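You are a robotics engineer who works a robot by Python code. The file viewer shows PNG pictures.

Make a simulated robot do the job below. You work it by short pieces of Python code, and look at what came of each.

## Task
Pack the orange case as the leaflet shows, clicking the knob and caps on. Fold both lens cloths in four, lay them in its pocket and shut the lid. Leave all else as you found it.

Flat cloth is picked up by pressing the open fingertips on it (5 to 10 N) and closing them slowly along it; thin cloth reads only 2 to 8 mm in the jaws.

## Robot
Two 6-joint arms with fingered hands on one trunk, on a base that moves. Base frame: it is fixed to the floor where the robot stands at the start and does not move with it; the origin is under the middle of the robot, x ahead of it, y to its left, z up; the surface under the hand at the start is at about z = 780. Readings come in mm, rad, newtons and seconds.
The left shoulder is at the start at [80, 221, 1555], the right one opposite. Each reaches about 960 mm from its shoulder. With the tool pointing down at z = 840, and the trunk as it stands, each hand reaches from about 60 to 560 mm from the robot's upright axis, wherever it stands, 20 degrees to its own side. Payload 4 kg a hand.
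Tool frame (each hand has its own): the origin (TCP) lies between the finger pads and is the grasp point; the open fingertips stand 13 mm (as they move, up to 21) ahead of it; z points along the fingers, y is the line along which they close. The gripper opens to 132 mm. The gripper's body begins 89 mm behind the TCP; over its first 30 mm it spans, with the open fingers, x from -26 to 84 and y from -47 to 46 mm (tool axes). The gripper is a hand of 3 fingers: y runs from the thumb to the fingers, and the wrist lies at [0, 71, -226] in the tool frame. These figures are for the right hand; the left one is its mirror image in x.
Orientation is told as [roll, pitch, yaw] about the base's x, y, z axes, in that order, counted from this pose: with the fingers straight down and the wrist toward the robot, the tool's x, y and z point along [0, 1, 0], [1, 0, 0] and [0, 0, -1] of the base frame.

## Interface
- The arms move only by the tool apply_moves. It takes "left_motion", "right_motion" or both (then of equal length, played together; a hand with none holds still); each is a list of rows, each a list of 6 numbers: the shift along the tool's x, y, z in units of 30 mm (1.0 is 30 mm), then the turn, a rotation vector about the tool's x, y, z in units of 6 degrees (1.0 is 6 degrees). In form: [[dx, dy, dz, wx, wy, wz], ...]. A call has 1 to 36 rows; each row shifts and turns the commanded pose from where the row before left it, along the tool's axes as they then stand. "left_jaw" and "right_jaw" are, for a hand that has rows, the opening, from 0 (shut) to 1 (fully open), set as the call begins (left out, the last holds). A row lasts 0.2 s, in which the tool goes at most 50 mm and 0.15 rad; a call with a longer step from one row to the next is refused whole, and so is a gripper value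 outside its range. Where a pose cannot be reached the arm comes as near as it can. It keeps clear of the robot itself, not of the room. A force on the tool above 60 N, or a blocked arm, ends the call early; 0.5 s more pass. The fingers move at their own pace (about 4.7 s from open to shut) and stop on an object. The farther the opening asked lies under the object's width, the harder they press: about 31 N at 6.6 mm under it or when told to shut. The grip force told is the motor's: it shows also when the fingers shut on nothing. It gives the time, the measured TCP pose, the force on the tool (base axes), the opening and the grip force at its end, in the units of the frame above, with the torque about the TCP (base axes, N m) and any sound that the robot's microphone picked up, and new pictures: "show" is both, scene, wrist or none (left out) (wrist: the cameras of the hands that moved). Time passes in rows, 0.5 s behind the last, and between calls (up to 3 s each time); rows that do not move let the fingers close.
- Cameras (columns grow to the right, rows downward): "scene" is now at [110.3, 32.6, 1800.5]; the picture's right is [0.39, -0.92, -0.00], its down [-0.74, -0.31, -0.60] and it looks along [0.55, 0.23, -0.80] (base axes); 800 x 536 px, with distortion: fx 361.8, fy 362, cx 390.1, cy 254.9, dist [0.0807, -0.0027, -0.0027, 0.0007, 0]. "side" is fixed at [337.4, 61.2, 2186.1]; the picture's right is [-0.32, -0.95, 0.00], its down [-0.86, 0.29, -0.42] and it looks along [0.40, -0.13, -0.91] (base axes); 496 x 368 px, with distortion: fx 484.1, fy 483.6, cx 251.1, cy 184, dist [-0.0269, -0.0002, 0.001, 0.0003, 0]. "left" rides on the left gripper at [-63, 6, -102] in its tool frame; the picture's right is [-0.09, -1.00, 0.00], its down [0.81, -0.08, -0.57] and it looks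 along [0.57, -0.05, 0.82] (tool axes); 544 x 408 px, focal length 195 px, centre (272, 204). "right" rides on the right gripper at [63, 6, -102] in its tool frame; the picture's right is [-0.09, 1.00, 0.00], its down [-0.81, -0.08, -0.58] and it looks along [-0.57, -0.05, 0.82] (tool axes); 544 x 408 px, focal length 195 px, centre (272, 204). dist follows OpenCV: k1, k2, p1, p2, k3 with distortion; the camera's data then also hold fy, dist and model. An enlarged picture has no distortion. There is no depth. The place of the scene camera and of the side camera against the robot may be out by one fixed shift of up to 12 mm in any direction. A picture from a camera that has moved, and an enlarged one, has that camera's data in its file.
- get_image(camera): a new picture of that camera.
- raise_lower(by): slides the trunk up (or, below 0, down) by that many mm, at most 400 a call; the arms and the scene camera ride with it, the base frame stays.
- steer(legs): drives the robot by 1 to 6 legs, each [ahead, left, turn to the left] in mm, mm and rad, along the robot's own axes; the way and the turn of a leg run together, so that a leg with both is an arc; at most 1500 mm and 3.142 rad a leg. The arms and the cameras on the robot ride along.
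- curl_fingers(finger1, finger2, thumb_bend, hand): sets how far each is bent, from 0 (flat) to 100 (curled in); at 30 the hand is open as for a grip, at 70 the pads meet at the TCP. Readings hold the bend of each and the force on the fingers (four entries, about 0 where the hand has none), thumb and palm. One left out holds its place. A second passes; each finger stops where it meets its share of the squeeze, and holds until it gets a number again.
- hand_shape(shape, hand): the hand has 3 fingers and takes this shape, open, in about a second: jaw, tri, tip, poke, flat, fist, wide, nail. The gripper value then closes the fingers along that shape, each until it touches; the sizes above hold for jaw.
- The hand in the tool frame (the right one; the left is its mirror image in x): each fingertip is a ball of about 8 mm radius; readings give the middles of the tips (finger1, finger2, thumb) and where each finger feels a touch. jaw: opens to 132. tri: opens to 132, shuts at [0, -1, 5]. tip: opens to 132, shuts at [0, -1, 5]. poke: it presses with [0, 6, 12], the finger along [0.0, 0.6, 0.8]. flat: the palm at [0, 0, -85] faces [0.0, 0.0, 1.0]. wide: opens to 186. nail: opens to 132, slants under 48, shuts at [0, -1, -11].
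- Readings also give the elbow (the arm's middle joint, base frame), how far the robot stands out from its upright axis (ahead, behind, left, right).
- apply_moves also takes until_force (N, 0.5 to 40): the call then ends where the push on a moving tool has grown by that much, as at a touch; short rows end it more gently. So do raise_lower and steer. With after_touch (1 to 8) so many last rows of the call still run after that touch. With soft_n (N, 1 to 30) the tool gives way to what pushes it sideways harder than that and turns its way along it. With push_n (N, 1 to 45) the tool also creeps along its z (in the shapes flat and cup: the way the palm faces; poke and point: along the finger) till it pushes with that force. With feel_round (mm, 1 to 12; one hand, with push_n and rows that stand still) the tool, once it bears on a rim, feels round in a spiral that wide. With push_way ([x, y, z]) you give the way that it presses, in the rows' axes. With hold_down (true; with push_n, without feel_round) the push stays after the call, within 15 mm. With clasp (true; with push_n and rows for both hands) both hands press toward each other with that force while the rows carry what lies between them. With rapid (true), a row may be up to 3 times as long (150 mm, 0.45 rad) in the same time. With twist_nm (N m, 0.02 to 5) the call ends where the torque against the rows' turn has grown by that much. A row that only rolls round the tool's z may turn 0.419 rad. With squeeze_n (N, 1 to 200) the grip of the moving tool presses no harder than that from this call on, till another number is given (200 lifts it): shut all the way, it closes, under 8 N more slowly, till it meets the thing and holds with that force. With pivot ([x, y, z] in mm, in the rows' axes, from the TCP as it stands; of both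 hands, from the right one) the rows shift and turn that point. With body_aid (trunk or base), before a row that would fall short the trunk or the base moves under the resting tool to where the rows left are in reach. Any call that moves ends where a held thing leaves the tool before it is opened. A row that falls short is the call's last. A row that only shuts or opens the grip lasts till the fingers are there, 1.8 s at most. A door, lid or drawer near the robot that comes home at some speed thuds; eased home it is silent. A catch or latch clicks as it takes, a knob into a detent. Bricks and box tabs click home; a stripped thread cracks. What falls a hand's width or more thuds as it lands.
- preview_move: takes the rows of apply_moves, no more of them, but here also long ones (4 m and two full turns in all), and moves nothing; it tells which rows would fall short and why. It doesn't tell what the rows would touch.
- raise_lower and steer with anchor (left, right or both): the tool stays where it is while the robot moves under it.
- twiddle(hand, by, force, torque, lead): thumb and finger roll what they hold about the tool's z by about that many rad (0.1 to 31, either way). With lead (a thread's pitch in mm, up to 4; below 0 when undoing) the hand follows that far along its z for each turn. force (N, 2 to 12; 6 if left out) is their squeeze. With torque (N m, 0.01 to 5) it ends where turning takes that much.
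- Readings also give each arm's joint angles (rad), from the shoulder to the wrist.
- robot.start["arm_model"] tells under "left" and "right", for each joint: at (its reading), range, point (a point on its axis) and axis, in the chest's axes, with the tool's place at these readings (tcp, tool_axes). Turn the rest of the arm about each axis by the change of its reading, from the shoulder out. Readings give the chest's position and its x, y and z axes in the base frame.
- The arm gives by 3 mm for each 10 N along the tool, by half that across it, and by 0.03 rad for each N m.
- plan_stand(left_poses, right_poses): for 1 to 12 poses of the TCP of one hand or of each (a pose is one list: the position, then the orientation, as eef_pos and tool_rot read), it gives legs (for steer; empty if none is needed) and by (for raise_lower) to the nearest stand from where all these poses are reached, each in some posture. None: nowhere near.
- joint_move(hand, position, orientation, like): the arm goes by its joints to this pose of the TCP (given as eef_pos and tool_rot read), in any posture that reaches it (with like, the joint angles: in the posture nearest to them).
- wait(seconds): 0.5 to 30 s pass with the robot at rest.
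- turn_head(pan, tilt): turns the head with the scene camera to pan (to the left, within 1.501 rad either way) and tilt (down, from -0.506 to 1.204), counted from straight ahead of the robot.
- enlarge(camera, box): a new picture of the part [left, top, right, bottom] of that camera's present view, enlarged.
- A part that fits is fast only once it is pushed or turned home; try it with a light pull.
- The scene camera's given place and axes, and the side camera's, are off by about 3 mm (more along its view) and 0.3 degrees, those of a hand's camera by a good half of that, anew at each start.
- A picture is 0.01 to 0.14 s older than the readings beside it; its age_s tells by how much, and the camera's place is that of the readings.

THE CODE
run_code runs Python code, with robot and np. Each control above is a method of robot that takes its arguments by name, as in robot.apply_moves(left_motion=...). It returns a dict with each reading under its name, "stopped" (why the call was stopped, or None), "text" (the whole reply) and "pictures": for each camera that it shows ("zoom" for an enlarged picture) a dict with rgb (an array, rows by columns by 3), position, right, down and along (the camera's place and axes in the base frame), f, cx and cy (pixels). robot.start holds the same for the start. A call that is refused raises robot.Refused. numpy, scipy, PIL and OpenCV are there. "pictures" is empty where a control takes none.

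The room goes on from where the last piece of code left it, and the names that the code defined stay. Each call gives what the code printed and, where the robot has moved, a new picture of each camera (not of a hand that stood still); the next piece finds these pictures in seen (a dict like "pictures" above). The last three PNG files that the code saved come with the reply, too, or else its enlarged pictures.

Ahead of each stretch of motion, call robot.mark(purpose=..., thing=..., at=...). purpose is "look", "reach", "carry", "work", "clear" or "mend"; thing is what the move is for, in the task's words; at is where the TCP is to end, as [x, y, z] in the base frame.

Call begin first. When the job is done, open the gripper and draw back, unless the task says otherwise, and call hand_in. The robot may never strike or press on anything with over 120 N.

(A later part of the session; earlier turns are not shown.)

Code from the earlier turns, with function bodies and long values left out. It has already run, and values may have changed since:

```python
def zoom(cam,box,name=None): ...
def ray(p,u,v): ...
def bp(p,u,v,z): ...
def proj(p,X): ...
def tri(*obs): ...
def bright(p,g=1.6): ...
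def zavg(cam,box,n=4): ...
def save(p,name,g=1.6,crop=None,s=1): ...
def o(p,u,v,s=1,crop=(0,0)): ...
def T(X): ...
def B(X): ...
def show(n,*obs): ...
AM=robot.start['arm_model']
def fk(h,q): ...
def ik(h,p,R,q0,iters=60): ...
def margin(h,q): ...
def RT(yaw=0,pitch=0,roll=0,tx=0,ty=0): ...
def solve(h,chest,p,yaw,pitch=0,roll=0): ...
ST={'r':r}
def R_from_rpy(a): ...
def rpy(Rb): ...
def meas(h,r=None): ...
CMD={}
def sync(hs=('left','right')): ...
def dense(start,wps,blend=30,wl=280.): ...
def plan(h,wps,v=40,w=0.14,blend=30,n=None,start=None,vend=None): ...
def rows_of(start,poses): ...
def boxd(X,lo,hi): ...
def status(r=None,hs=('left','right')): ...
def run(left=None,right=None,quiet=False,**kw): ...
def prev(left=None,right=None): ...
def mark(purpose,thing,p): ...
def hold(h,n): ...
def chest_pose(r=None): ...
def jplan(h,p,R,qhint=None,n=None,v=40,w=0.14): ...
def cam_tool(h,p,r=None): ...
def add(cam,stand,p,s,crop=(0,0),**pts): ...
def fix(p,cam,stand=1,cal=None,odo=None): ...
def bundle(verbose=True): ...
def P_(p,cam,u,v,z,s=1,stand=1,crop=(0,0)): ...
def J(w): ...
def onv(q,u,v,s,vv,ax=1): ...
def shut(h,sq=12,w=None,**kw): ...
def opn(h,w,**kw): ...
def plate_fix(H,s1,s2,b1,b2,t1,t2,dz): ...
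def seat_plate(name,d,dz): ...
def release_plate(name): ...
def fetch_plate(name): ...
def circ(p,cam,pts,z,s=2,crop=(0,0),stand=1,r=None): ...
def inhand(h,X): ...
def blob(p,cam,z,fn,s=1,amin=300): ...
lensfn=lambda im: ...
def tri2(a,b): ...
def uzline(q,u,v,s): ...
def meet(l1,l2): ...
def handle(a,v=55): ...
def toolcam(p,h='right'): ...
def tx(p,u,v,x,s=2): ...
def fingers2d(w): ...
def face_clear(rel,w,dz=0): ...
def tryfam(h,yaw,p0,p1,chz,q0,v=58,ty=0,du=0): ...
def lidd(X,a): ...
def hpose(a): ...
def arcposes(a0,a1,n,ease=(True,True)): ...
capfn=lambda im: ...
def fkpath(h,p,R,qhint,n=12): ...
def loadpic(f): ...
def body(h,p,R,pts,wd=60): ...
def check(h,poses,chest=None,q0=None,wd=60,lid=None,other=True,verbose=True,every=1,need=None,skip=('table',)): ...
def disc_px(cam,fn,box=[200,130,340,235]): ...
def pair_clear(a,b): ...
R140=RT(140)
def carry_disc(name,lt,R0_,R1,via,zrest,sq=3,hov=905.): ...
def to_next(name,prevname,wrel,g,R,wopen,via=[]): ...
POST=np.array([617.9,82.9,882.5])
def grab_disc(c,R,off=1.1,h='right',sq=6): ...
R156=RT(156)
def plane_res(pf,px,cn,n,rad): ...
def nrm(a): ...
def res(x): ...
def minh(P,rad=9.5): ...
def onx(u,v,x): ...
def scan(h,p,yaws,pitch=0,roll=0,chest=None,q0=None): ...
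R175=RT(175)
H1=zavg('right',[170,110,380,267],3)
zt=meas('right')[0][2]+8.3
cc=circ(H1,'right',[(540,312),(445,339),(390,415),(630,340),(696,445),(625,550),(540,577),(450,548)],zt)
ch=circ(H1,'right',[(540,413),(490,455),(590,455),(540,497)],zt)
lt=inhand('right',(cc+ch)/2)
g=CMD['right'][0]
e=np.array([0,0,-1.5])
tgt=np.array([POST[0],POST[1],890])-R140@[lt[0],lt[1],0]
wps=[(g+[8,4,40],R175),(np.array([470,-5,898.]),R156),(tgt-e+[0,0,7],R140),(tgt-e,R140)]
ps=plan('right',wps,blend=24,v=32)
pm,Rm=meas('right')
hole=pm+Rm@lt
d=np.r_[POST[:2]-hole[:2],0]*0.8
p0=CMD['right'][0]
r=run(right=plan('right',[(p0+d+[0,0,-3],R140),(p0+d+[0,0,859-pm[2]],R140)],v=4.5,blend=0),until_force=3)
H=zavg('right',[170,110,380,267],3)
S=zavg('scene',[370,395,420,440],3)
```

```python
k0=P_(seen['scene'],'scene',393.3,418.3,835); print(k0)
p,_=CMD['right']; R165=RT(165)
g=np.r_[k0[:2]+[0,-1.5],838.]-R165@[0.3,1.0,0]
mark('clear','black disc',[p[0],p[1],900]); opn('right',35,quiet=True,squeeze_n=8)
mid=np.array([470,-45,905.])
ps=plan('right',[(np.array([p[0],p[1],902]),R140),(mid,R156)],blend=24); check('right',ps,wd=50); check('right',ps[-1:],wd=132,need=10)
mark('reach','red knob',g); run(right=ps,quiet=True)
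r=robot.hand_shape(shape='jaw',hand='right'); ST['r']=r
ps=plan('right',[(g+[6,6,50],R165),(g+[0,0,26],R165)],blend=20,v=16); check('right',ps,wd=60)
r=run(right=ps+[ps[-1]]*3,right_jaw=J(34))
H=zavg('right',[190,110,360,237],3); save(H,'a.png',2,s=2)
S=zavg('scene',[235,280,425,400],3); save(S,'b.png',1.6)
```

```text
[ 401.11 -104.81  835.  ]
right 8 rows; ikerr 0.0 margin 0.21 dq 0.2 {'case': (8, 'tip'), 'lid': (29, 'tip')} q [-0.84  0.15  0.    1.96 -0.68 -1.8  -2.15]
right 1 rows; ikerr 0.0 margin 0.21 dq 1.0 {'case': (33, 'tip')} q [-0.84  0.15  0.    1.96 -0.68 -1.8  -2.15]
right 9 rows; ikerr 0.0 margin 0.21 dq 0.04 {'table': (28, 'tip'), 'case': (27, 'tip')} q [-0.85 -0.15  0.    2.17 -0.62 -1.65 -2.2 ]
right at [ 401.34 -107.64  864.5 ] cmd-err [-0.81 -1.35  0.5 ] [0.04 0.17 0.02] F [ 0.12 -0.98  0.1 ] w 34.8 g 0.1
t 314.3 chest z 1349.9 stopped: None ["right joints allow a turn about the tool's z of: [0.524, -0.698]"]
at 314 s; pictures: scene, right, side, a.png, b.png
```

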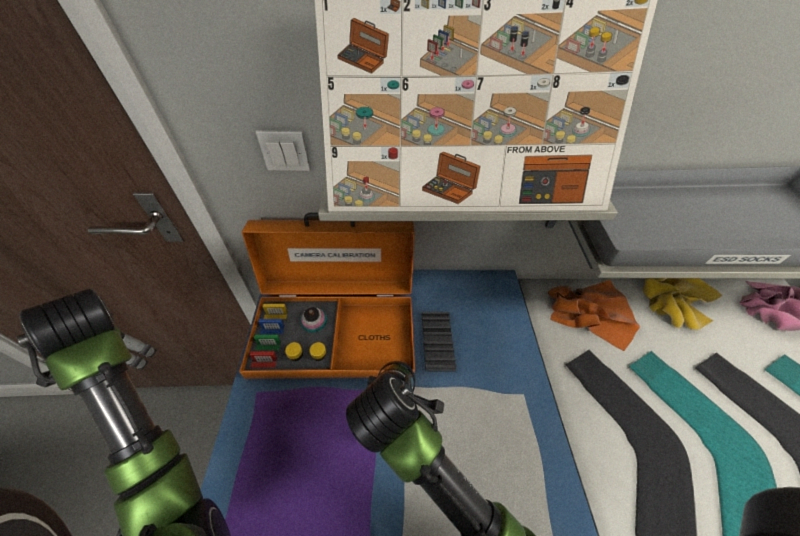

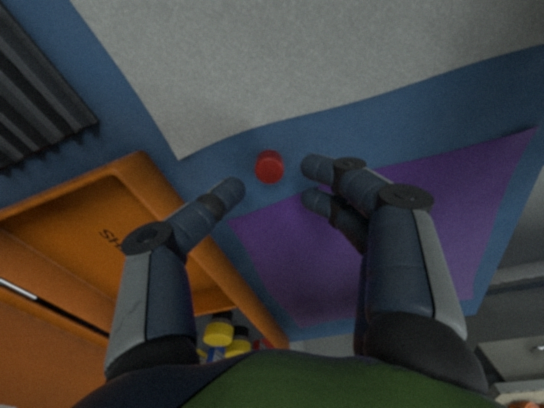

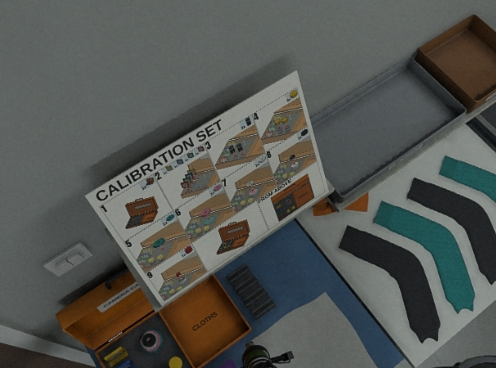

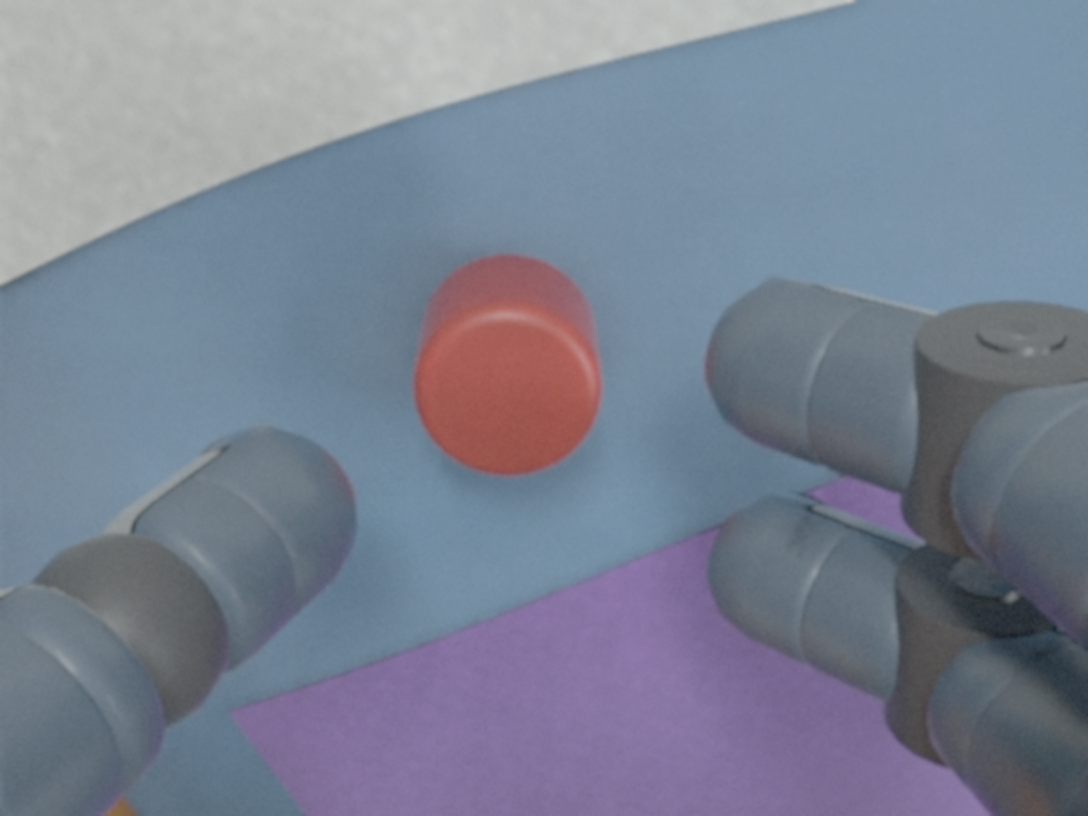

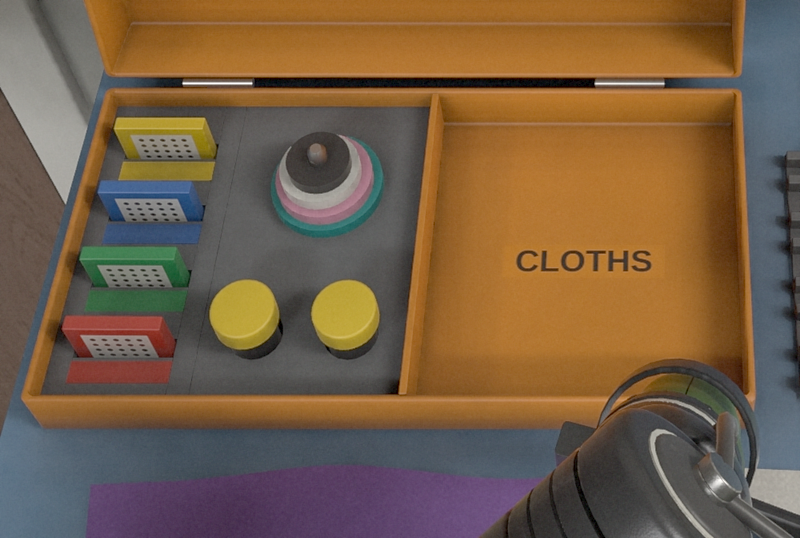

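```python
top=[(415,385),(430,435),(470,467),(510,475),(555,465),(590,428),(601,382)]
bot=[(505,255),(465,267),(440,288),(548,264),(580,290)]
cb=circ(H,'right',bot,818.7,r=11.0)
for z in (832,834,836,838): ct=circ(H,'right',top,z)
```

```text
centre [ 402.59 -107.26] dia 22.0 res 0.07 z 818.7
centre [ 402.98 -106.46] dia 21.82 res 0.16 z 832
centre [ 402.63 -107.35] dia 21.5 res 0.16 z 834
centre [ 402.27 -108.24] dia 21.18 res 0.16 z 836
centre [ 401.92 -109.12] dia 20.85 res 0.15 z 838
at 314 s; pictures: none, as the robot has not moved
```

```python
c=np.array([402.6,-107.35,835.]); p,_=meas('right'); e=(p-CMD['right'][0])*[0.7,0.7,0]
g=np.r_[c[:2],836.6]-R165@[0.1,2.5,0]
r=run(right=plan('right',[(g-e,R165)],v=8,blend=0),right_jaw=J(26),until_force=3)
assert meas('right')[0][2]<838.5
r=run(right=hold('right',4),right_jaw=0.0,squeeze_n=12); print(r.get('right_touch'),r['right_finger forces'],r['right_fingertips'])
H=zavg('right',[215,140,335,230],3); save(H,'a.png',2,s=2)
```

```text
right at [ 405.27 -108.83  836.7 ] cmd-err [-0.34 -1.87  0.1 ] [-0.07  0.2   0.02] F [ 0.08 -0.44  0.3 ] w 26.4 g 0.0
t 316.1 chest z 1349.9 stopped: None ["right joints allow a turn about the tool's z of: [0.698, -0.698]"]
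right at [ 405.27 -108.83  836.8 ] cmd-err [-0.34 -1.87  0.2 ] [-0.07  0.2   0.02] F [-0.17 -0.57  0.  ] w 15.2 g 8.5
t 317.8 chest z 1349.9 stopped: None ["right joints allow a turn about the tool's z of: [0.698, -0.698]"]
[[7.1, 11.2, 5.3], [-7.7, 11.6, 5.6], [0.5, -7.6, 4.8]] [3.4, 4.4, 0.0, 0.0, 7.4, 0.0] [[12.3, 14.7, 5.0], [-12.0, 16.3, 5.1], [-0.3, -14.6, 3.7]]
at 318 s; pictures: scene, right, side, a.png
```

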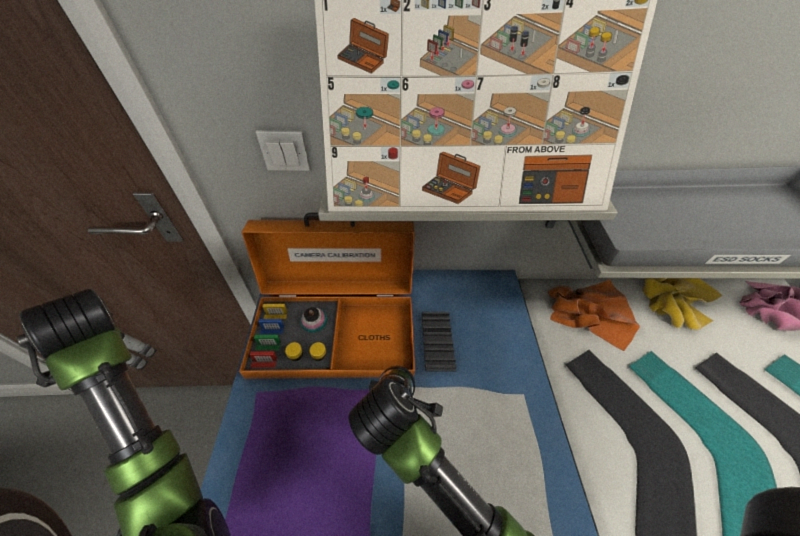

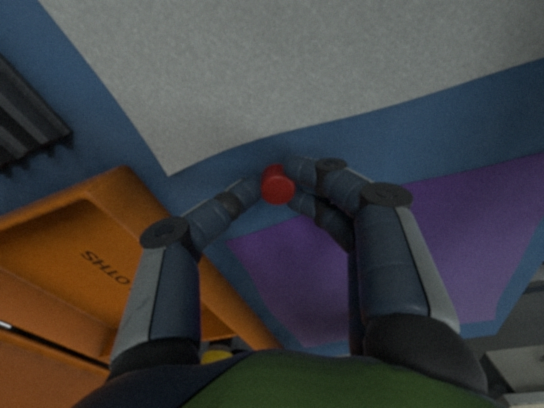

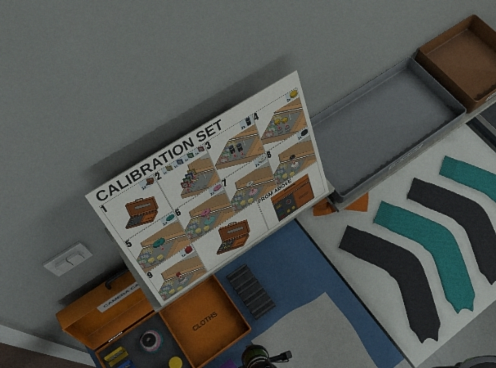

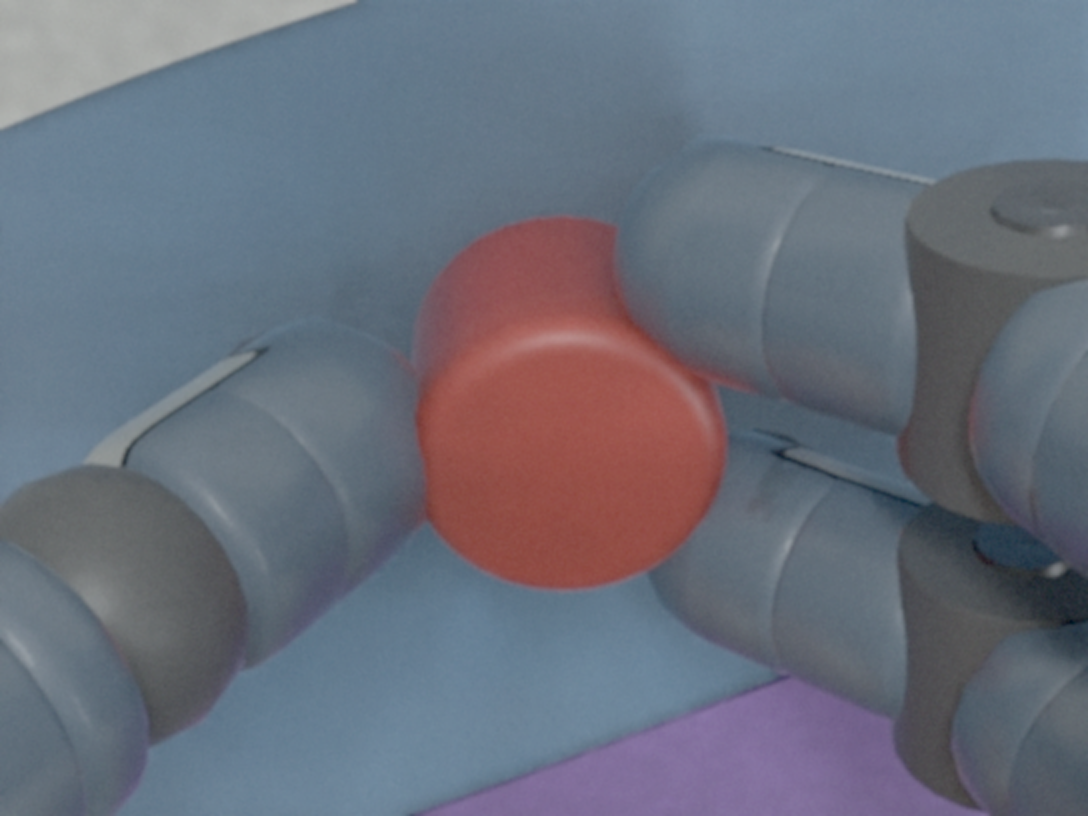

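```python
ct=circ(H,'right',[(430,525),(480,570),(560,590),(650,570),(705,515),(726,445),(418,430)],833.7)
cb=circ(H,'right',[(560,216),(500,230),(450,265),(418,325),(612,224)],818.7,r=10.9)
lt=inhand('right',np.r_[(ct[:2]+cb[:2])/2,818.7]); print(lt)
g=CMD['right'][0]; e=np.array([0,0,-1.5])
tgt=np.array([POST[0],POST[1],908])-R140@[lt[0],lt[1],0]
wps=[(g+[8,4,52],R165),(np.array([500,-25,912.]),RT(152)),(tgt-e+[0,0,7],R140),(tgt-e,R140)]
ps=plan('right',wps,blend=24,v=34); check('right',ps,wd=20,need=5,skip=('table',))
mark('carry','red knob',[tgt[0],tgt[1],891]); r=run(right=ps); print(r.get('right_touch'),r['right_finger forces'])
H=zavg('right',[215,125,335,215],3); save(H,'a.png',2,s=2); print(tgt)
```

```text
centre [ 401.6  -106.05] dia 21.63 res 0.16 z 833.7
centre [ 401.46 -107.  ] dia 21.8 res 0.06 z 818.7
[-1.29  4.15 18.11]
right 12 rows; ikerr 0.0 margin 0.19 dq 0.16 {'table': (16, 'tip'), 'case': (31, 'tip')} q [-0.8   0.73  0.    1.06 -0.7  -1.69 -1.77]
right at [618.84  77.42 909.4 ] cmd-err [-1.4  -1.82 -0.1 ] [-0.09  0.07  0.2 ] F [ 0.38 -0.12  0.3 ] w 14.8 g 11.9
t 320.6 chest z 1349.9 stopped: None ["right joints allow a turn about the tool's z of: [0.698, -1.222]"]
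[[8.0, 11.0, 4.5], [-7.8, 11.3, 4.4], [-0.7, -8.7, 4.4]] [5.2, 7.2, 0.0, 0.1, 11.4, 0.1]
[620.24  79.24 908.  ]
at 321 s; pictures: scene, right, side, a.png
```

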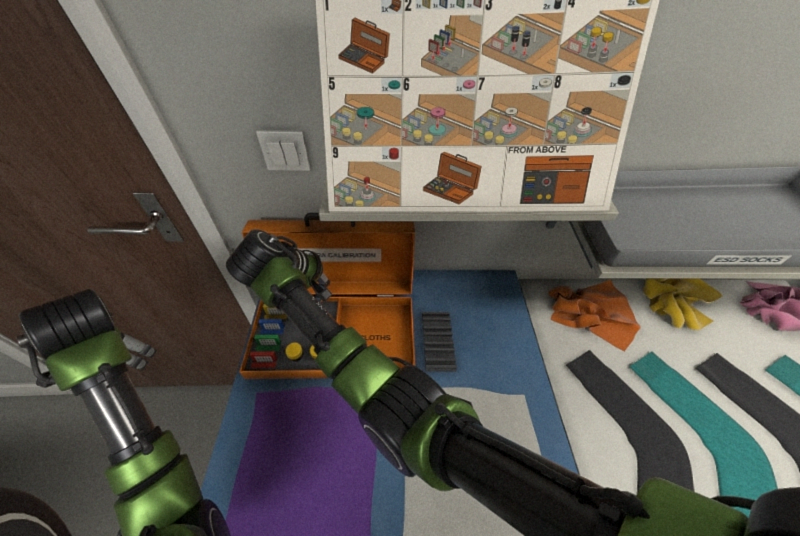

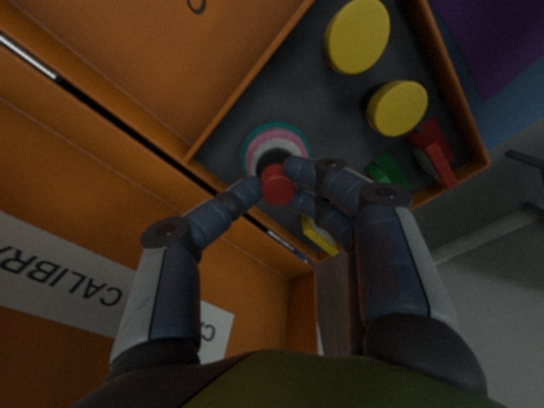

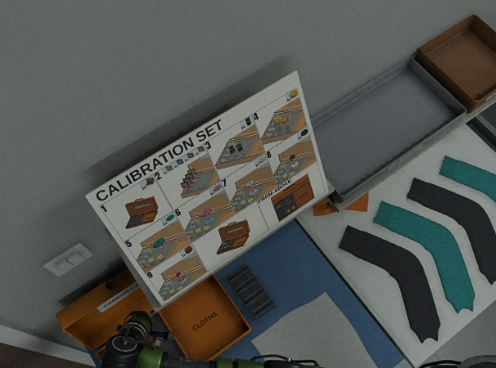

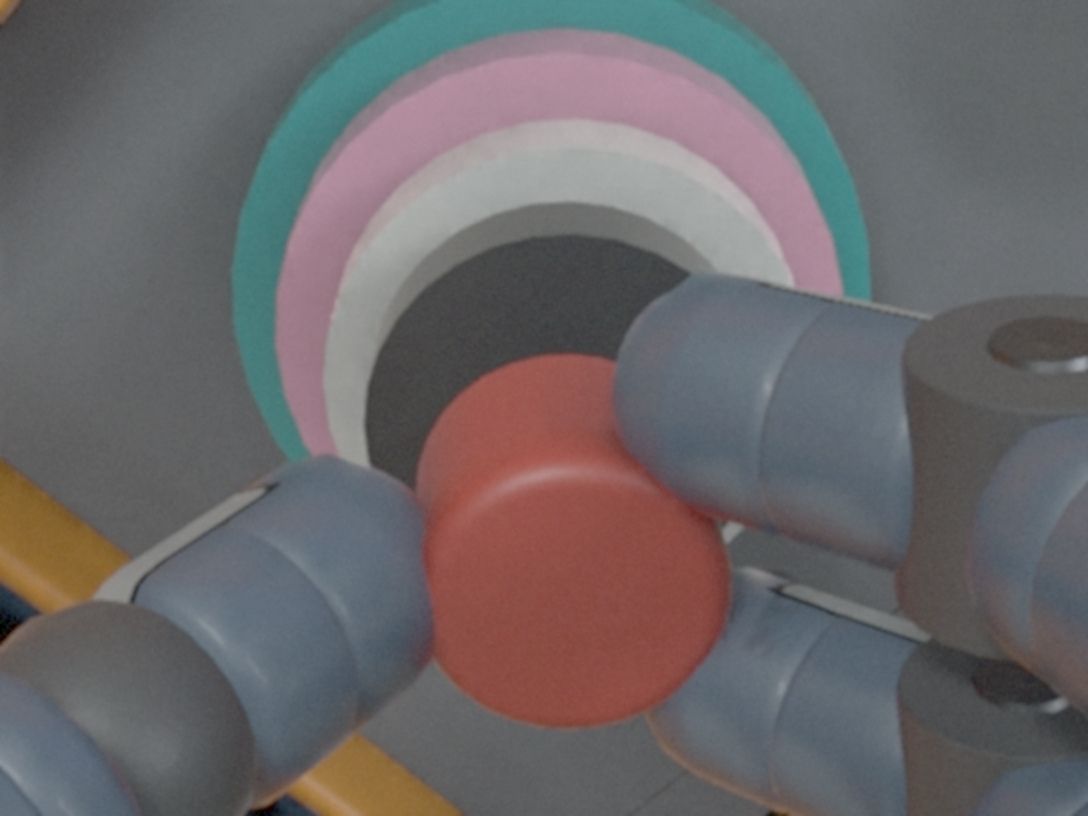

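```python
pm,Rm=meas('right')
ct=circ(H,'right',[(436,660),(488,707),(568,727),(655,708),(712,652),(732,583),(424,565)],pm[2]-3.1)
cb=circ(H,'right',[(566,353),(505,367),(455,402),(422,460),(615,361)],pm[2]-18.1,r=10.9)
bk=circ(H,'right',[(366,425),(385,350),(440,280),(500,247),(570,235),(640,247),(690,272)],872,r=17.2)
wh=circ(H,'right',[(323,390),(340,300),(400,215),(480,162),(570,146),(660,163),(740,215),(790,285)],864)
kb=0.3*ct+0.7*cb; d=np.r_[POST[:2]-kb[:2],0]; print(d)
```

```text
centre [616.37  81.63] dia 21.63 res 0.13 z 906.3
centre [616.03  80.72] dia 21.8 res 0.1 z 891.3
centre [618.67  84.36] dia 34.4 res 0.15 z 872
centre [618.54  84.32] dia 43.4 res 0.23 z 864
[1.77 1.91 0.  ]
at 321 s; pictures: none, as the robot has not moved
```

```python
d=np.r_[np.array([618.2,83.5])-kb[:2],0]; p0=CMD['right'][0]
r=run(right=plan('right',[(p0+d+[0,0,-3],R140),(p0+d+[0,0,888-pm[2]],R140)],v=3.5,blend=0),until_force=6,squeeze_n=14); print(r.get('right_touch'),r['right_finger forces'])
print([l for l in r['text'].split('\n') if 'sound' in l or 'snap' in l or 'click' in l])
H=zavg('right',[215,125,335,215],3); save(H,'a.png',2,s=2)
```

```text
right at [621.26  80.56 890.4 ] cmd-err [-1.06 -1.2   2.3 ] [-0.07 -0.09  0.32] F [-1.   -1.58  4.8 ] w 14.0 g 14.2
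t 323.0 chest z 1349.9 stopped: None ["right joints allow a turn about the tool's z of: [0.873, -1.222]"]
[[6.9, 10.8, 3.0], [-7.5, 10.9, 3.8], [-0.6, -8.2, 3.0]] [7.8, 7.5, 0.0, 0.1, 13.1, 0.0]
[]
at 323 s; pictures: scene, right, side, a.png
```

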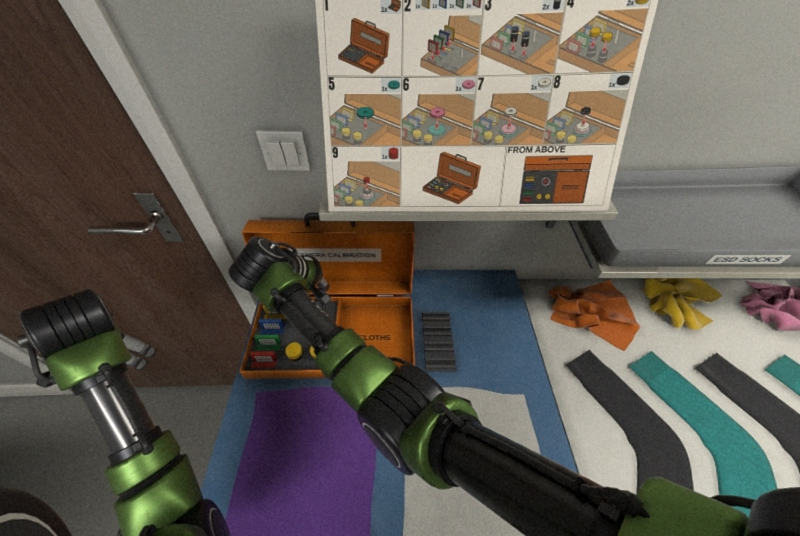

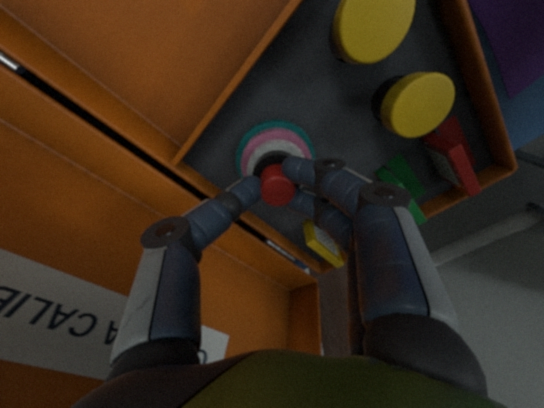

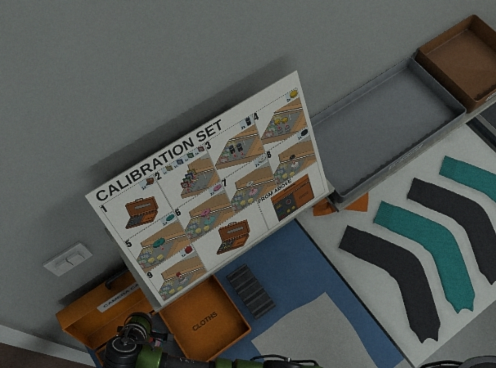

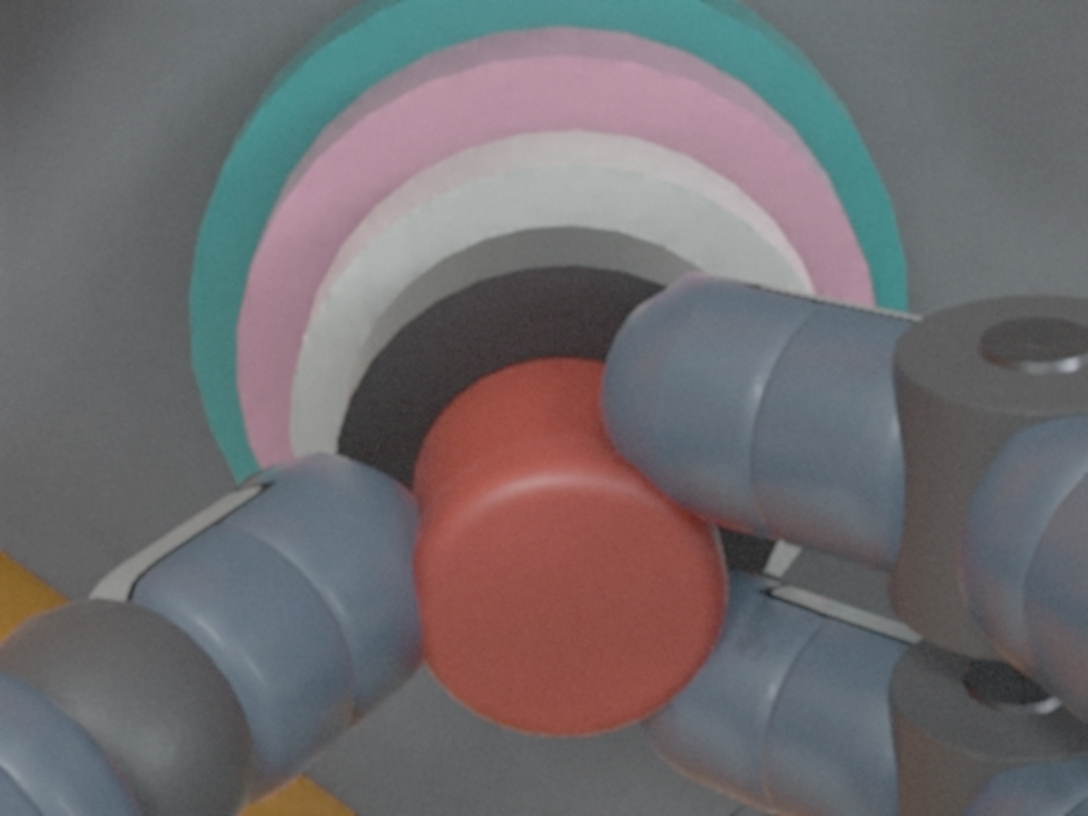

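```python
p0=CMD['right'][0]; mark('work','red knob',[p0[0],p0[1],888])
r=run(right=[(p0,R140)]*2+[(p0+[0,0,-1.2*i],R140) for i in range(1,7)],until_force=18,squeeze_n=26); print(r.get('right_touch'),r['right_finger forces'],r['right_fingertips'])
print([l for l in r['text'].split('\n') if 'sound' in l or 'snap' in l or 'click' in l])
H=zavg('right',[215,125,335,215],3); save(H,'a.png',2,s=2)
```

```text
right at [620.99  80.01 887.4 ] cmd-err [-1.33 -1.74  6.5 ] [ 0.09 -0.07  0.32] F [-5.12 -4.82 12.4 ] w 15.2 g 25.7
t 324.8 chest z 1350.0 stopped: None ["right joints allow a turn about the tool's z of: [0.873, -1.222]", 'heard: snap']
[[7.7, 10.7, 3.4], [-8.0, 10.8, 2.6], [-0.9, -7.4, 1.4]] [17.1, 16.2, 0.1, 0.0, 25.7, 0.0] [[11.7, 13.1, 3.7], [-10.9, 14.2, 4.6], [1.1, -13.3, 2.9]]
['heard: snap']
at 325 s; pictures: scene, right, side, a.png
```

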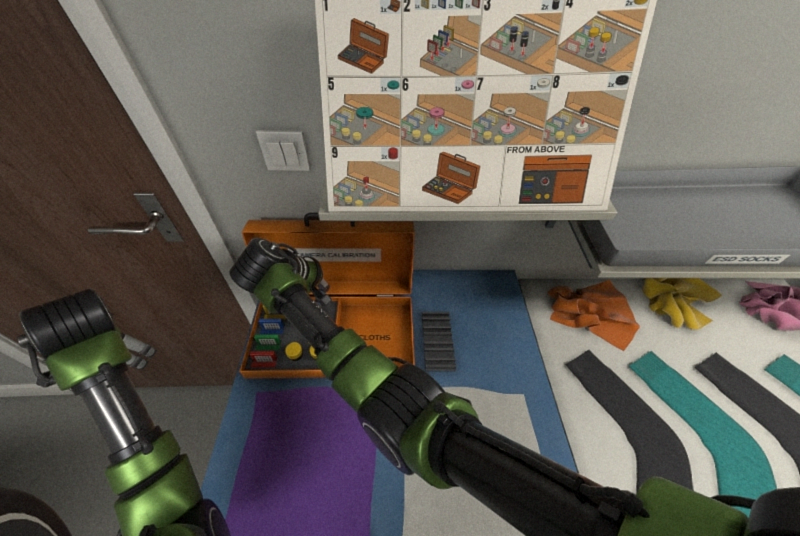

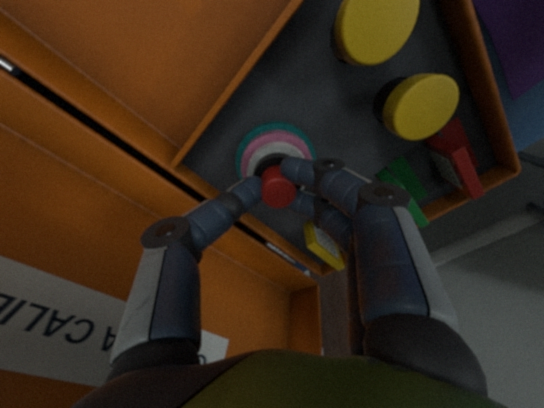

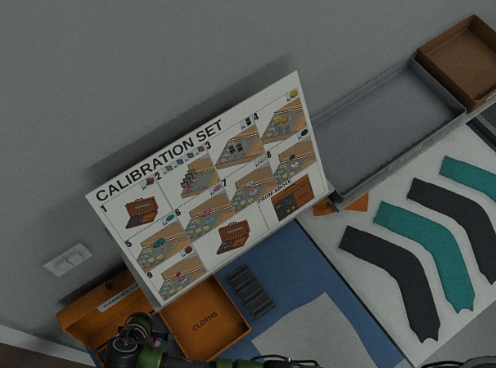

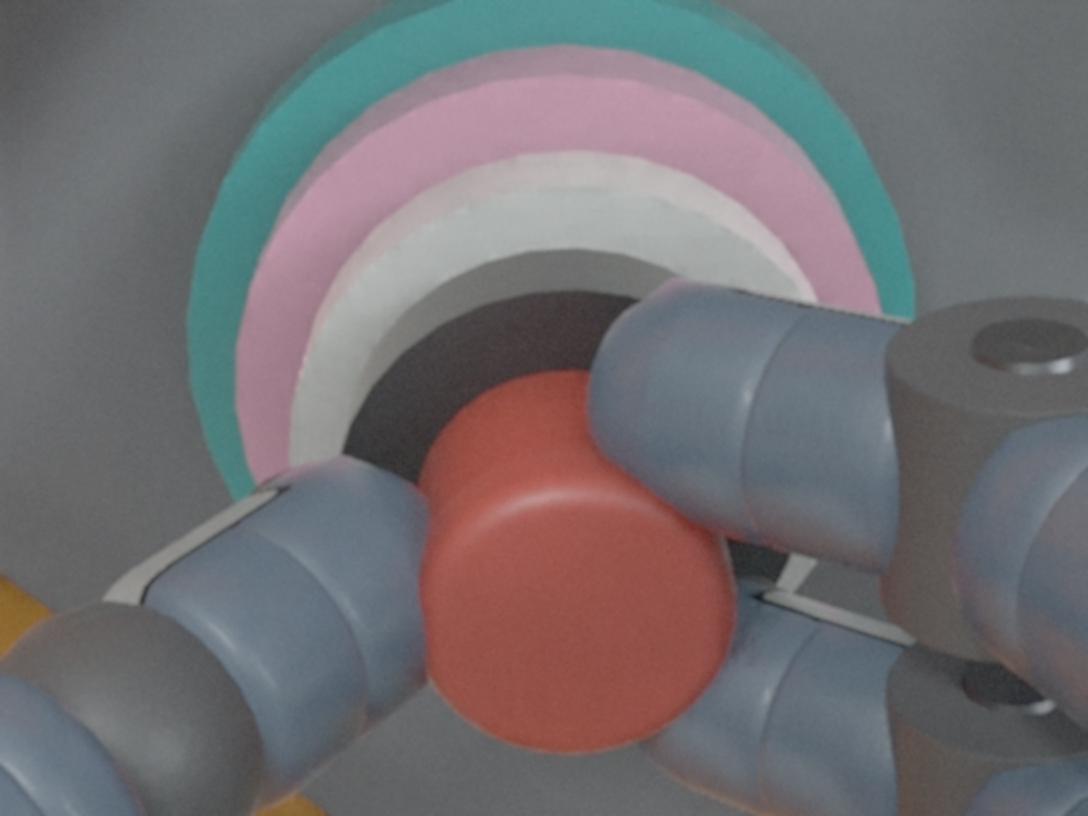

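```python
p0=CMD['right'][0]; pm=meas('right')[0]; q=np.r_[pm[:2]+[0.6,0.8],0]
r=run(right=[(np.r_[q[:2],z],R140) for z in (884.5,887.5,889,890.2,891.2,891.2,891.2)],squeeze_n=14); print(r['right_mean force'] if 'right_mean force' in r else '', r['right_finger forces'])
print([l for l in r['text'].split('\n') if 'heard' in l])
H=zavg('right',[215,125,335,215],3); save(H,'a.png',2,s=2)
```

```text
right at [620.83  79.85 889.9 ] cmd-err [-0.75 -0.96 -1.3 ] [-0.07 -0.09  0.32] F [-0.29  0.09 -2.  ] w 14.0 g 14.6
t 326.5 chest z 1349.8 stopped: None ["right joints allow a turn about the tool's z of: [1.047, -1.222]"]
[-0.17, -0.1, -2.0] [7.1, 8.1, 0.1, 0.0, 10.8, 0.0]
[]
at 327 s; pictures: scene, side, a.png
```

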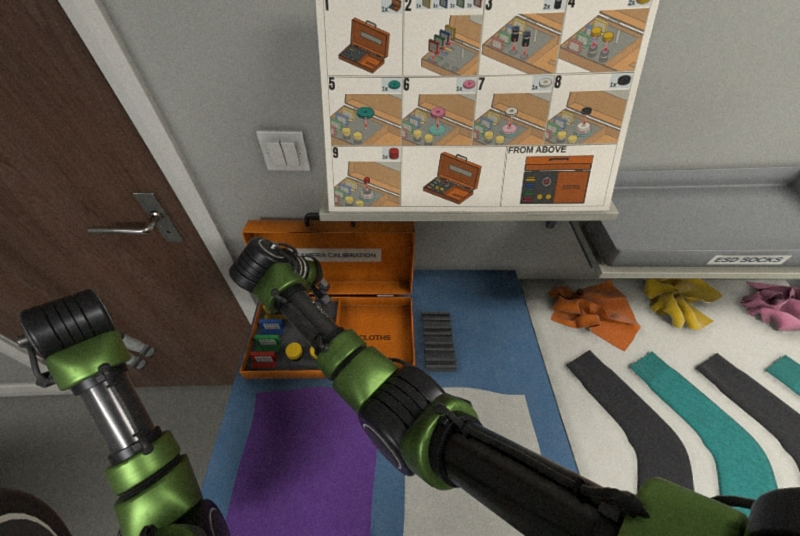

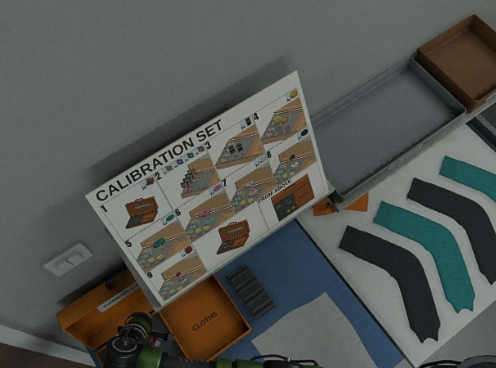

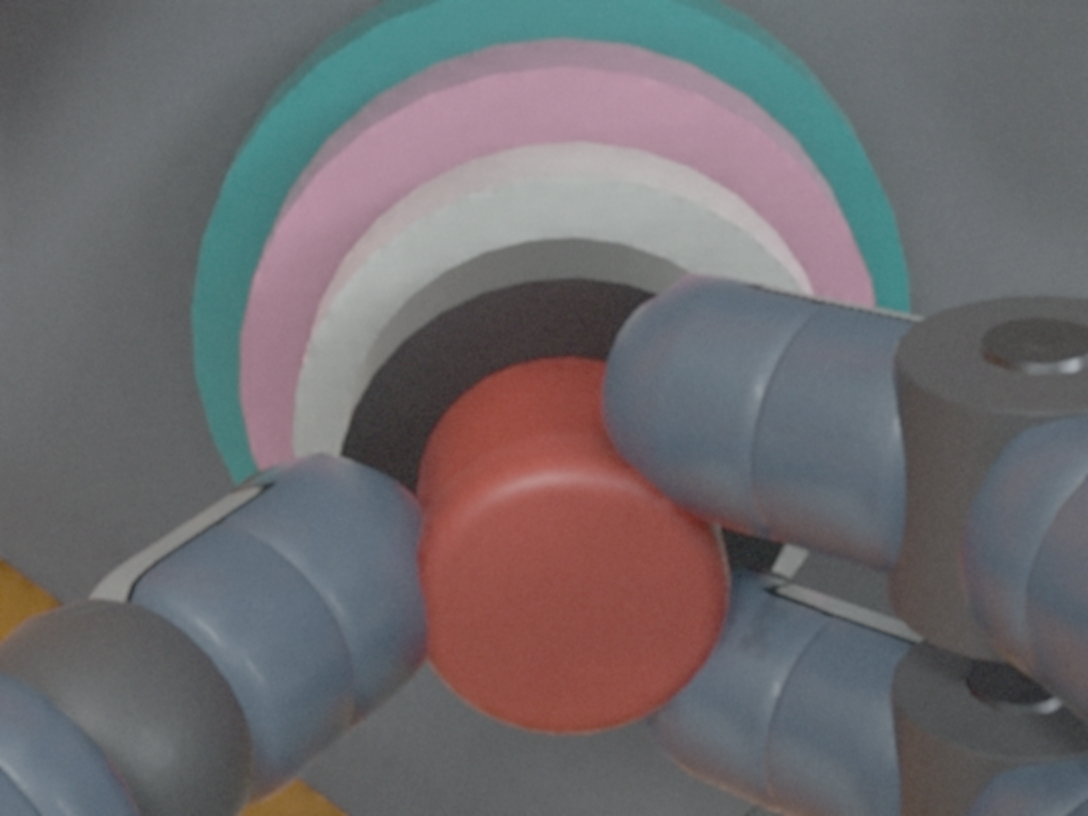

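```python
print(AM['right']['range'],AM['left']['range'])
cp0,cR0=chest_pose(); print(cp0)
def okyaws(h,p,pitch=0,roll=0,ch=None,th=0.12):
    cp,cR=ch or chest_pose(); out=[]; sg=1 if h=='right' else -1
    for yw in range(-180,180,15):
        best=-9
        for q7 in (-2,2):
            q,e=ik(h,cR.T@(np.array(p,float)-cp),cR.T@RT(yw,pitch,roll),np.array([0,0,0,1.9,0,-1.4,q7],float))
            q[6]=(q[6]+np.pi)%(2*np.pi)-np.pi
            if e<0.01: best=max(best,margin(h,q))
        if best>th: out.append(yw)
    # compress
    s='';i=0
    while i<len(out):
        j=i
        while j+1<len(out) and out[j+1]==out[j]+15: j+=1
        s+=f'[{out[i]},{out[j]}]'; i=j+1
    return s
for du,dz in ((0,0),(-100,0),(0,150),(-100,100)):
    ch=(cp0+[du,0,dz],cR0); print('chest',du,dz)
    for h,pts in (('left',[(240,160),(440,160),(240,-145),(440,-145)]),('right',[(240,-50),(440,-50),(240,-360),(440,-360)])):
        for u,v in pts: print('  ',h,u,v,'| p0',okyaws(h,(u,v,835),0,0,ch),'| p+35',okyaws(h,(u,v,835),35,0,ch),'| p-30',okyaws(h,(u,v,835),-30,0,ch))
```

```text
[[-1.8675, 1.8675], [-1.15192, 2.16421], [0.0, 0.0], [0.03491, 2.56563], [-2.86234, 2.86234], [-2.00713, 2.00713], [-3.00197, 3.00197]] [[-1.8675, 1.8675], [-1.15192, 2.16421], [0.0, 0.0], [0.03491, 2.56563], [-2.86234, 2.86234], [-2.00713, 2.00713], [-3.00197, 3.00197]]
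[  58.36  -96.85 1349.8 ]
chest 0 0
   left 240 160 | p0  | p+35  | p-30 [-150,-135][150,165]
   left 440 160 | p0 [-150,-105][120,165] | p+35 [-180,-180][-150,-30][60,165] | p-30 [-150,-135][150,165]
   left 240 -145 | p0 [-180,-180][45,90][135,165] | p+35 [15,75] | p-30 [-180,-180][60,105][135,165]
   left 440 -145 | p0 [-180,-150][60,120][165,165] | p+35 [-180,-120][15,105][135,165] | p-30 [-180,-165][90,120][165,165]
   right 240 -50 | p0 [-180,-135][-90,-45] | p+35 [-75,-15] | p-30 [-180,-135][-90,-60]
   right 440 -50 | p0 [-180,-165][-120,-60][150,165] | p+35 [-180,-135][-105,-15][120,165] | p-30 [-180,-165][-120,-90][165,165]
   right 240 -360 | p0  | p+35  | p-30 [-165,-150][135,150]
   right 440 -360 | p0 [-165,-120][105,150] | p+35 [-180,-60][30,150] | p-30 [-165,-150][135,150]
chest -100 0
   left 240 160 | p0 [-180,-180][-150,-105][120,165] | p+35 [-180,0][90,165] | p-30 [-150,-135][165,165]
   left 440 160 | p0 [-150,-90][105,165] | p+35 [-180,-45][60,165] | p-30 [-150,-135][135,165]
   left 240 -145 | p0 [-180,-165][60,105][150,165] | p+35 [-180,-150][15,90][120,165] | p-30 [-180,-180][75,105][150,165]
   left 440 -145 | p0 [-180,-135][60,120][165,165] | p+35 [-180,-105][15,120][150,165] | p-30 [-180,-150][75,120][165,165]
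   right 240 -50 | p0 [-180,-150][-105,-60][165,165] | p+35 [-180,-120][-90,-15][150,165] | p-30 [-180,-150][-105,-75]
   right 440 -50 | p0 [-180,-165][-120,-60][135,165] | p+35 [-180,-150][-120,-15][105,165] | p-30 [-180,-165][-120,-75][150,165]
   right 240 -360 | p0 [-180,-120][105,150] | p+35 [-180,-105][0,165] | p-30 [-165,-165][135,150]
   right 440 -360 | p0 [-165,-105][90,150] | p+35 [-180,-60][45,165] | p-30 [-165,-135][135,150]
chest 0 150
   left 240 160 | p0 [-180,-60][90,165] | p+35 [-180,-120][-60,60] | p-30 [-150,-105][120,165]
   left 440 160 | p0 [-150,-60][75,165] | p+35 [-180,-180][-150,165] | p-30 [-150,-90][105,165]
   left 240 -145 | p0 [-180,-150][0,90][120,165] | p+35 [-30,60][90,90] | p-30 [-180,-150][45,105][150,165]
   left 440 -145 | p0 [-180,-105][30,120][150,165] | p+35 [-180,165] | p-30 [-180,-105][45,120][165,165]
   right 240 -50 | p0 [-180,-120][-90,0][150,165] | p+35 [-90,-90][-60,30] | p-30 [-180,-150][-105,-45][135,165]
   right 440 -50 | p0 [-180,-150][-120,-30][105,165] | p+35 [-180,165] | p-30 [-180,-165][-120,-45][105,165]
   right 240 -360 | p0 [-180,-90][60,165] | p+35 [-180,-180][-60,60][120,165] | p-30 [-180,-120][105,150]
   right 440 -360 | p0 [-165,-75][60,150] | p+35 [-180,150] | p-30 [-165,-105][90,150]
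chest -100 100
   left 240 160 | p0 [-180,-180][-150,-75][105,165] | p+35 [-180,165] | p-30 [-150,-105][120,165]
   left 440 160 | p0 [-150,-75][90,165] | p+35 [-180,165] | p-30 [-150,-90][105,165]
   left 240 -145 | p0 [-180,-135][30,105][150,165] | p+35 [-180,-135][-15,90][120,165] | p-30 [-180,-150][60,120][150,165]
   left 440 -145 | p0 [-180,-105][30,135][165,165] | p+35 [-180,165] | p-30 [-180,-120][75,135][165,165]
   right 240 -50 | p0 [-180,-150][-105,-30][135,165] | p+35 [-180,-120][-90,15][135,165] | p-30 [-180,-150][-120,-60][150,165]
   right 440 -50 | p0 [-180,-165][-135,-30][105,165] | p+35 [-180,165] | p-30 [-180,-165][-135,-75][120,165]
   right 240 -360 | p0 [-180,-105][75,150] | p+35 [-180,165] | p-30 [-165,-120][105,150]
   right 440 -360 | p0 [-165,-90][75,150] | p+35 [-180,165] | p-30 [-165,-105][90,150]
at 327 s; pictures: none, as the robot has not moved
```

```python
def qof(h,p,R,ch,q7=-2.5):
    cp,cR=ch; q,e=ik(h,cR.T@(np.array(p,float)-cp),cR.T@R,np.array([0,0,0,1.9,0,-1.4,q7],float))
    if q[6]>0 and q7<0 and q[6]>2.0: q[6]-=2*np.pi
    return q,(margin(h,q) if e<0.01 else -9)
def RR(yaw,pitch=0,roll=0): return RT(yaw,pitch,roll)
for du,dv,dz in ((0,0,150),(0,0,220),(-80,0,150),(-80,0,200),(-80,70,150),(-80,140,150)):
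    ch=(cp0+[du,dv,dz],cR0); print('chest',du,dv,dz)
    for h,v,ys in (('left',150,(-155,-165,-175)),('right',-40,(165,180))):
        for yw in ys:
            print('  ',h,yw,[ (round(float(qof(h,p,RR(yw,pt),ch)[1]),2),round(float(qof(h,p,RR(yw,pt),ch)[0][6]),2)) for p,pt in (((250,v,835),0),((220,v,895),0),((300,v,935),-10),((405,v,845),-28))])
    print('   fold2 L',[round(float(qof('left',p,RR(-90,0,rl),ch)[1]),2) for p,rl in (((355,-40,835),0),((355,50,935),-12),((355,160,845),-28),((355,70,835),0))],
          'pocket',[round(float(qof('left',p,RR(yw),ch)[1]),2) for p,yw in (((580,-110,840),-90),((580,-10,960),-90),((530,-60,840),-180),((630,-60,960),-180))])
print(RR(-90,0,-28)[:,2])
```

```text
chest 0 0 150
   left -155 [(0.32, -2.31), (0.17, -2.27), (0.26, -2.66), (0.26, -2.74)]
   left -165 [(0.01, -2.99), (-0.49, -3.49), (0.07, -2.93), (0.07, -2.93)]
   left -175 [(-0.77, -3.77), (-1.31, -4.31), (-0.22, -3.22), (-0.13, -3.13)]
   right 165 [(0.43, -1.44), (0.23, -1.48), (0.28, -1.87), (0.52, -2.15)]
   right 180 [(0.46, -1.64), (0.35, -1.67), (0.44, -2.08), (0.6, -2.4)]
   fold2 L [0.01, 0.06, 0.57, 0.2] pocket [0.29, 0.01, 0.52, 0.29]
chest 0 0 220
   left -155 [(0.42, -2.15), (0.26, -2.15), (0.4, -2.6), (0.33, -2.68)]
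   left -165 [(0.05, -2.95), (-0.58, -3.58), (0.1, -2.9), (0.11, -2.89)]
   left -175 [(-0.92, -3.93), (-1.44, -4.45), (-0.22, -3.22), (-0.12, -3.12)]
   right 165 [(0.46, -1.31), (0.36, -1.35), (0.45, -1.76), (0.75, -2.09)]
   right 180 [(0.46, -1.5), (0.35, -1.54), (0.62, -1.99), (0.64, -2.36)]
   fold2 L [0.2, 0.25, 0.76, 0.36] pocket [-9.0, 0.17, 0.65, 0.36]
chest -80 0 150
   left -155 [(0.52, -2.46), (0.36, -2.5), (0.3, -2.71), (0.27, -2.74)]
   left -165 [(0.17, -2.83), (0.11, -2.89), (0.08, -2.93), (0.08, -2.92)]
   left -175 [(-0.27, -3.27), (-0.33, -3.33), (-0.15, -3.16), (-0.11, -3.12)]
   right 165 [(0.59, -1.63), (0.4, -1.68), (0.37, -2.04), (0.62, -2.24)]
   right 180 [(0.72, -1.85), (0.57, -1.88), (0.52, -2.26), (0.5, -2.5)]
   fold2 L [0.1, 0.08, 0.51, 0.25] pocket [-9.0, 0.14, 0.44, 0.26]
chest -80 0 200
   left -155 [(0.57, -2.37), (0.43, -2.43), (0.34, -2.66), (0.31, -2.69)]
   left -165 [(0.22, -2.78), (0.14, -2.86), (0.1, -2.9), (0.11, -2.9)]
   left -175 [(-0.29, -3.29), (-0.36, -3.36), (-0.15, -3.16), (-0.11, -3.11)]
   right 165 [(0.7, -1.53), (0.51, -1.58), (0.5, -1.97), (0.8, -2.19)]
   right 180 [(0.72, -1.75), (0.63, -1.79), (0.66, -2.2), (0.53, -2.48)]
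   fold2 L [0.23, 0.21, 0.66, 0.37] pocket [-9.0, 0.26, 0.53, 0.31]
chest -80 70 150
   left -155 [(0.56, -1.95), (0.38, -1.93), (0.41, -2.42), (0.44, -2.57)]
   left -165 [(0.54, -2.17), (0.37, -2.13), (0.39, -2.61), (0.26, -2.75)]
   left -175 [(0.52, -2.46), (0.37, -2.4), (0.18, -2.83), (0.07, -2.93)]
   right 165 [(0.67, -1.7), (0.48, -1.72), (0.44, -2.15), (0.6, -2.37)]
   right 180 [(0.75, -1.93), (0.53, -1.94), (0.55, -2.39), (0.36, -2.64)]
   fold2 L [0.05, -0.02, 0.47, 0.14] pocket [-9.0, 0.12, 0.62, 0.4]
chest -80 140 150
   left -155 [(0.67, -1.72), (0.45, -1.71), (0.47, -2.21), (0.55, -2.41)]
   left -165 [(0.65, -1.87), (0.43, -1.85), (0.45, -2.37), (0.42, -2.58)]
   left -175 [(0.62, -2.06), (0.42, -2.02), (0.43, -2.56), (0.24, -2.76)]
   right 165 [(0.68, -1.81), (0.46, -1.8), (0.48, -2.3), (0.48, -2.52)]
   right 180 [(0.66, -2.07), (0.44, -2.04), (0.43, -2.57), (0.21, -2.79)]
   fold2 L [0.06, -0.08, 0.42, 0.07] pocket [-9.0, 0.17, 0.8, 0.56]
[ 0.   -0.47 -0.88]
at 327 s; pictures: none, as the robot has not moved
```

```python
p,_=CMD['right']; mark('clear','red knob',[470,-110,930]); opn('right',30,quiet=True,squeeze_n=8)
ps=plan('right',[(np.array([p[0],p[1],922]),R140),(np.array([480,-90,925.]),R156)],blend=20); check('right',ps,wd=36,need=5)
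run(right=ps[:2],quiet=True); r=run(right=ps[2:],right_jaw=J(38))
r=robot.turn_head(pan=0.0,tilt=1.1); ST['r']=r
S=zavg('scene',[150,120,650,455],3); save(S,'a.png',1.6)
C=zavg('scene',[240,175,430,295],3); save(C,'b.png',1.6)
```

```text
right 8 rows; ikerr 0.0 margin 0.19 dq 0.21 {'case': (37, 'tip')} q [-0.74  0.12  0.    2.08 -0.65 -1.81 -2.27]
right at [479.42 -91.12 925.1 ] cmd-err [-0.58 -1.12  0.1 ] [ 0.22 -0.22  0.07] F [ 0.17 -0.47  0.5 ] w 39.2 g 0.0
t 330.5 chest z 1349.9 stopped: None ["right joints allow a turn about the tool's z of: [0.349, -0.873]"]
at 332 s; pictures: scene, right, side, a.png, b.png
```

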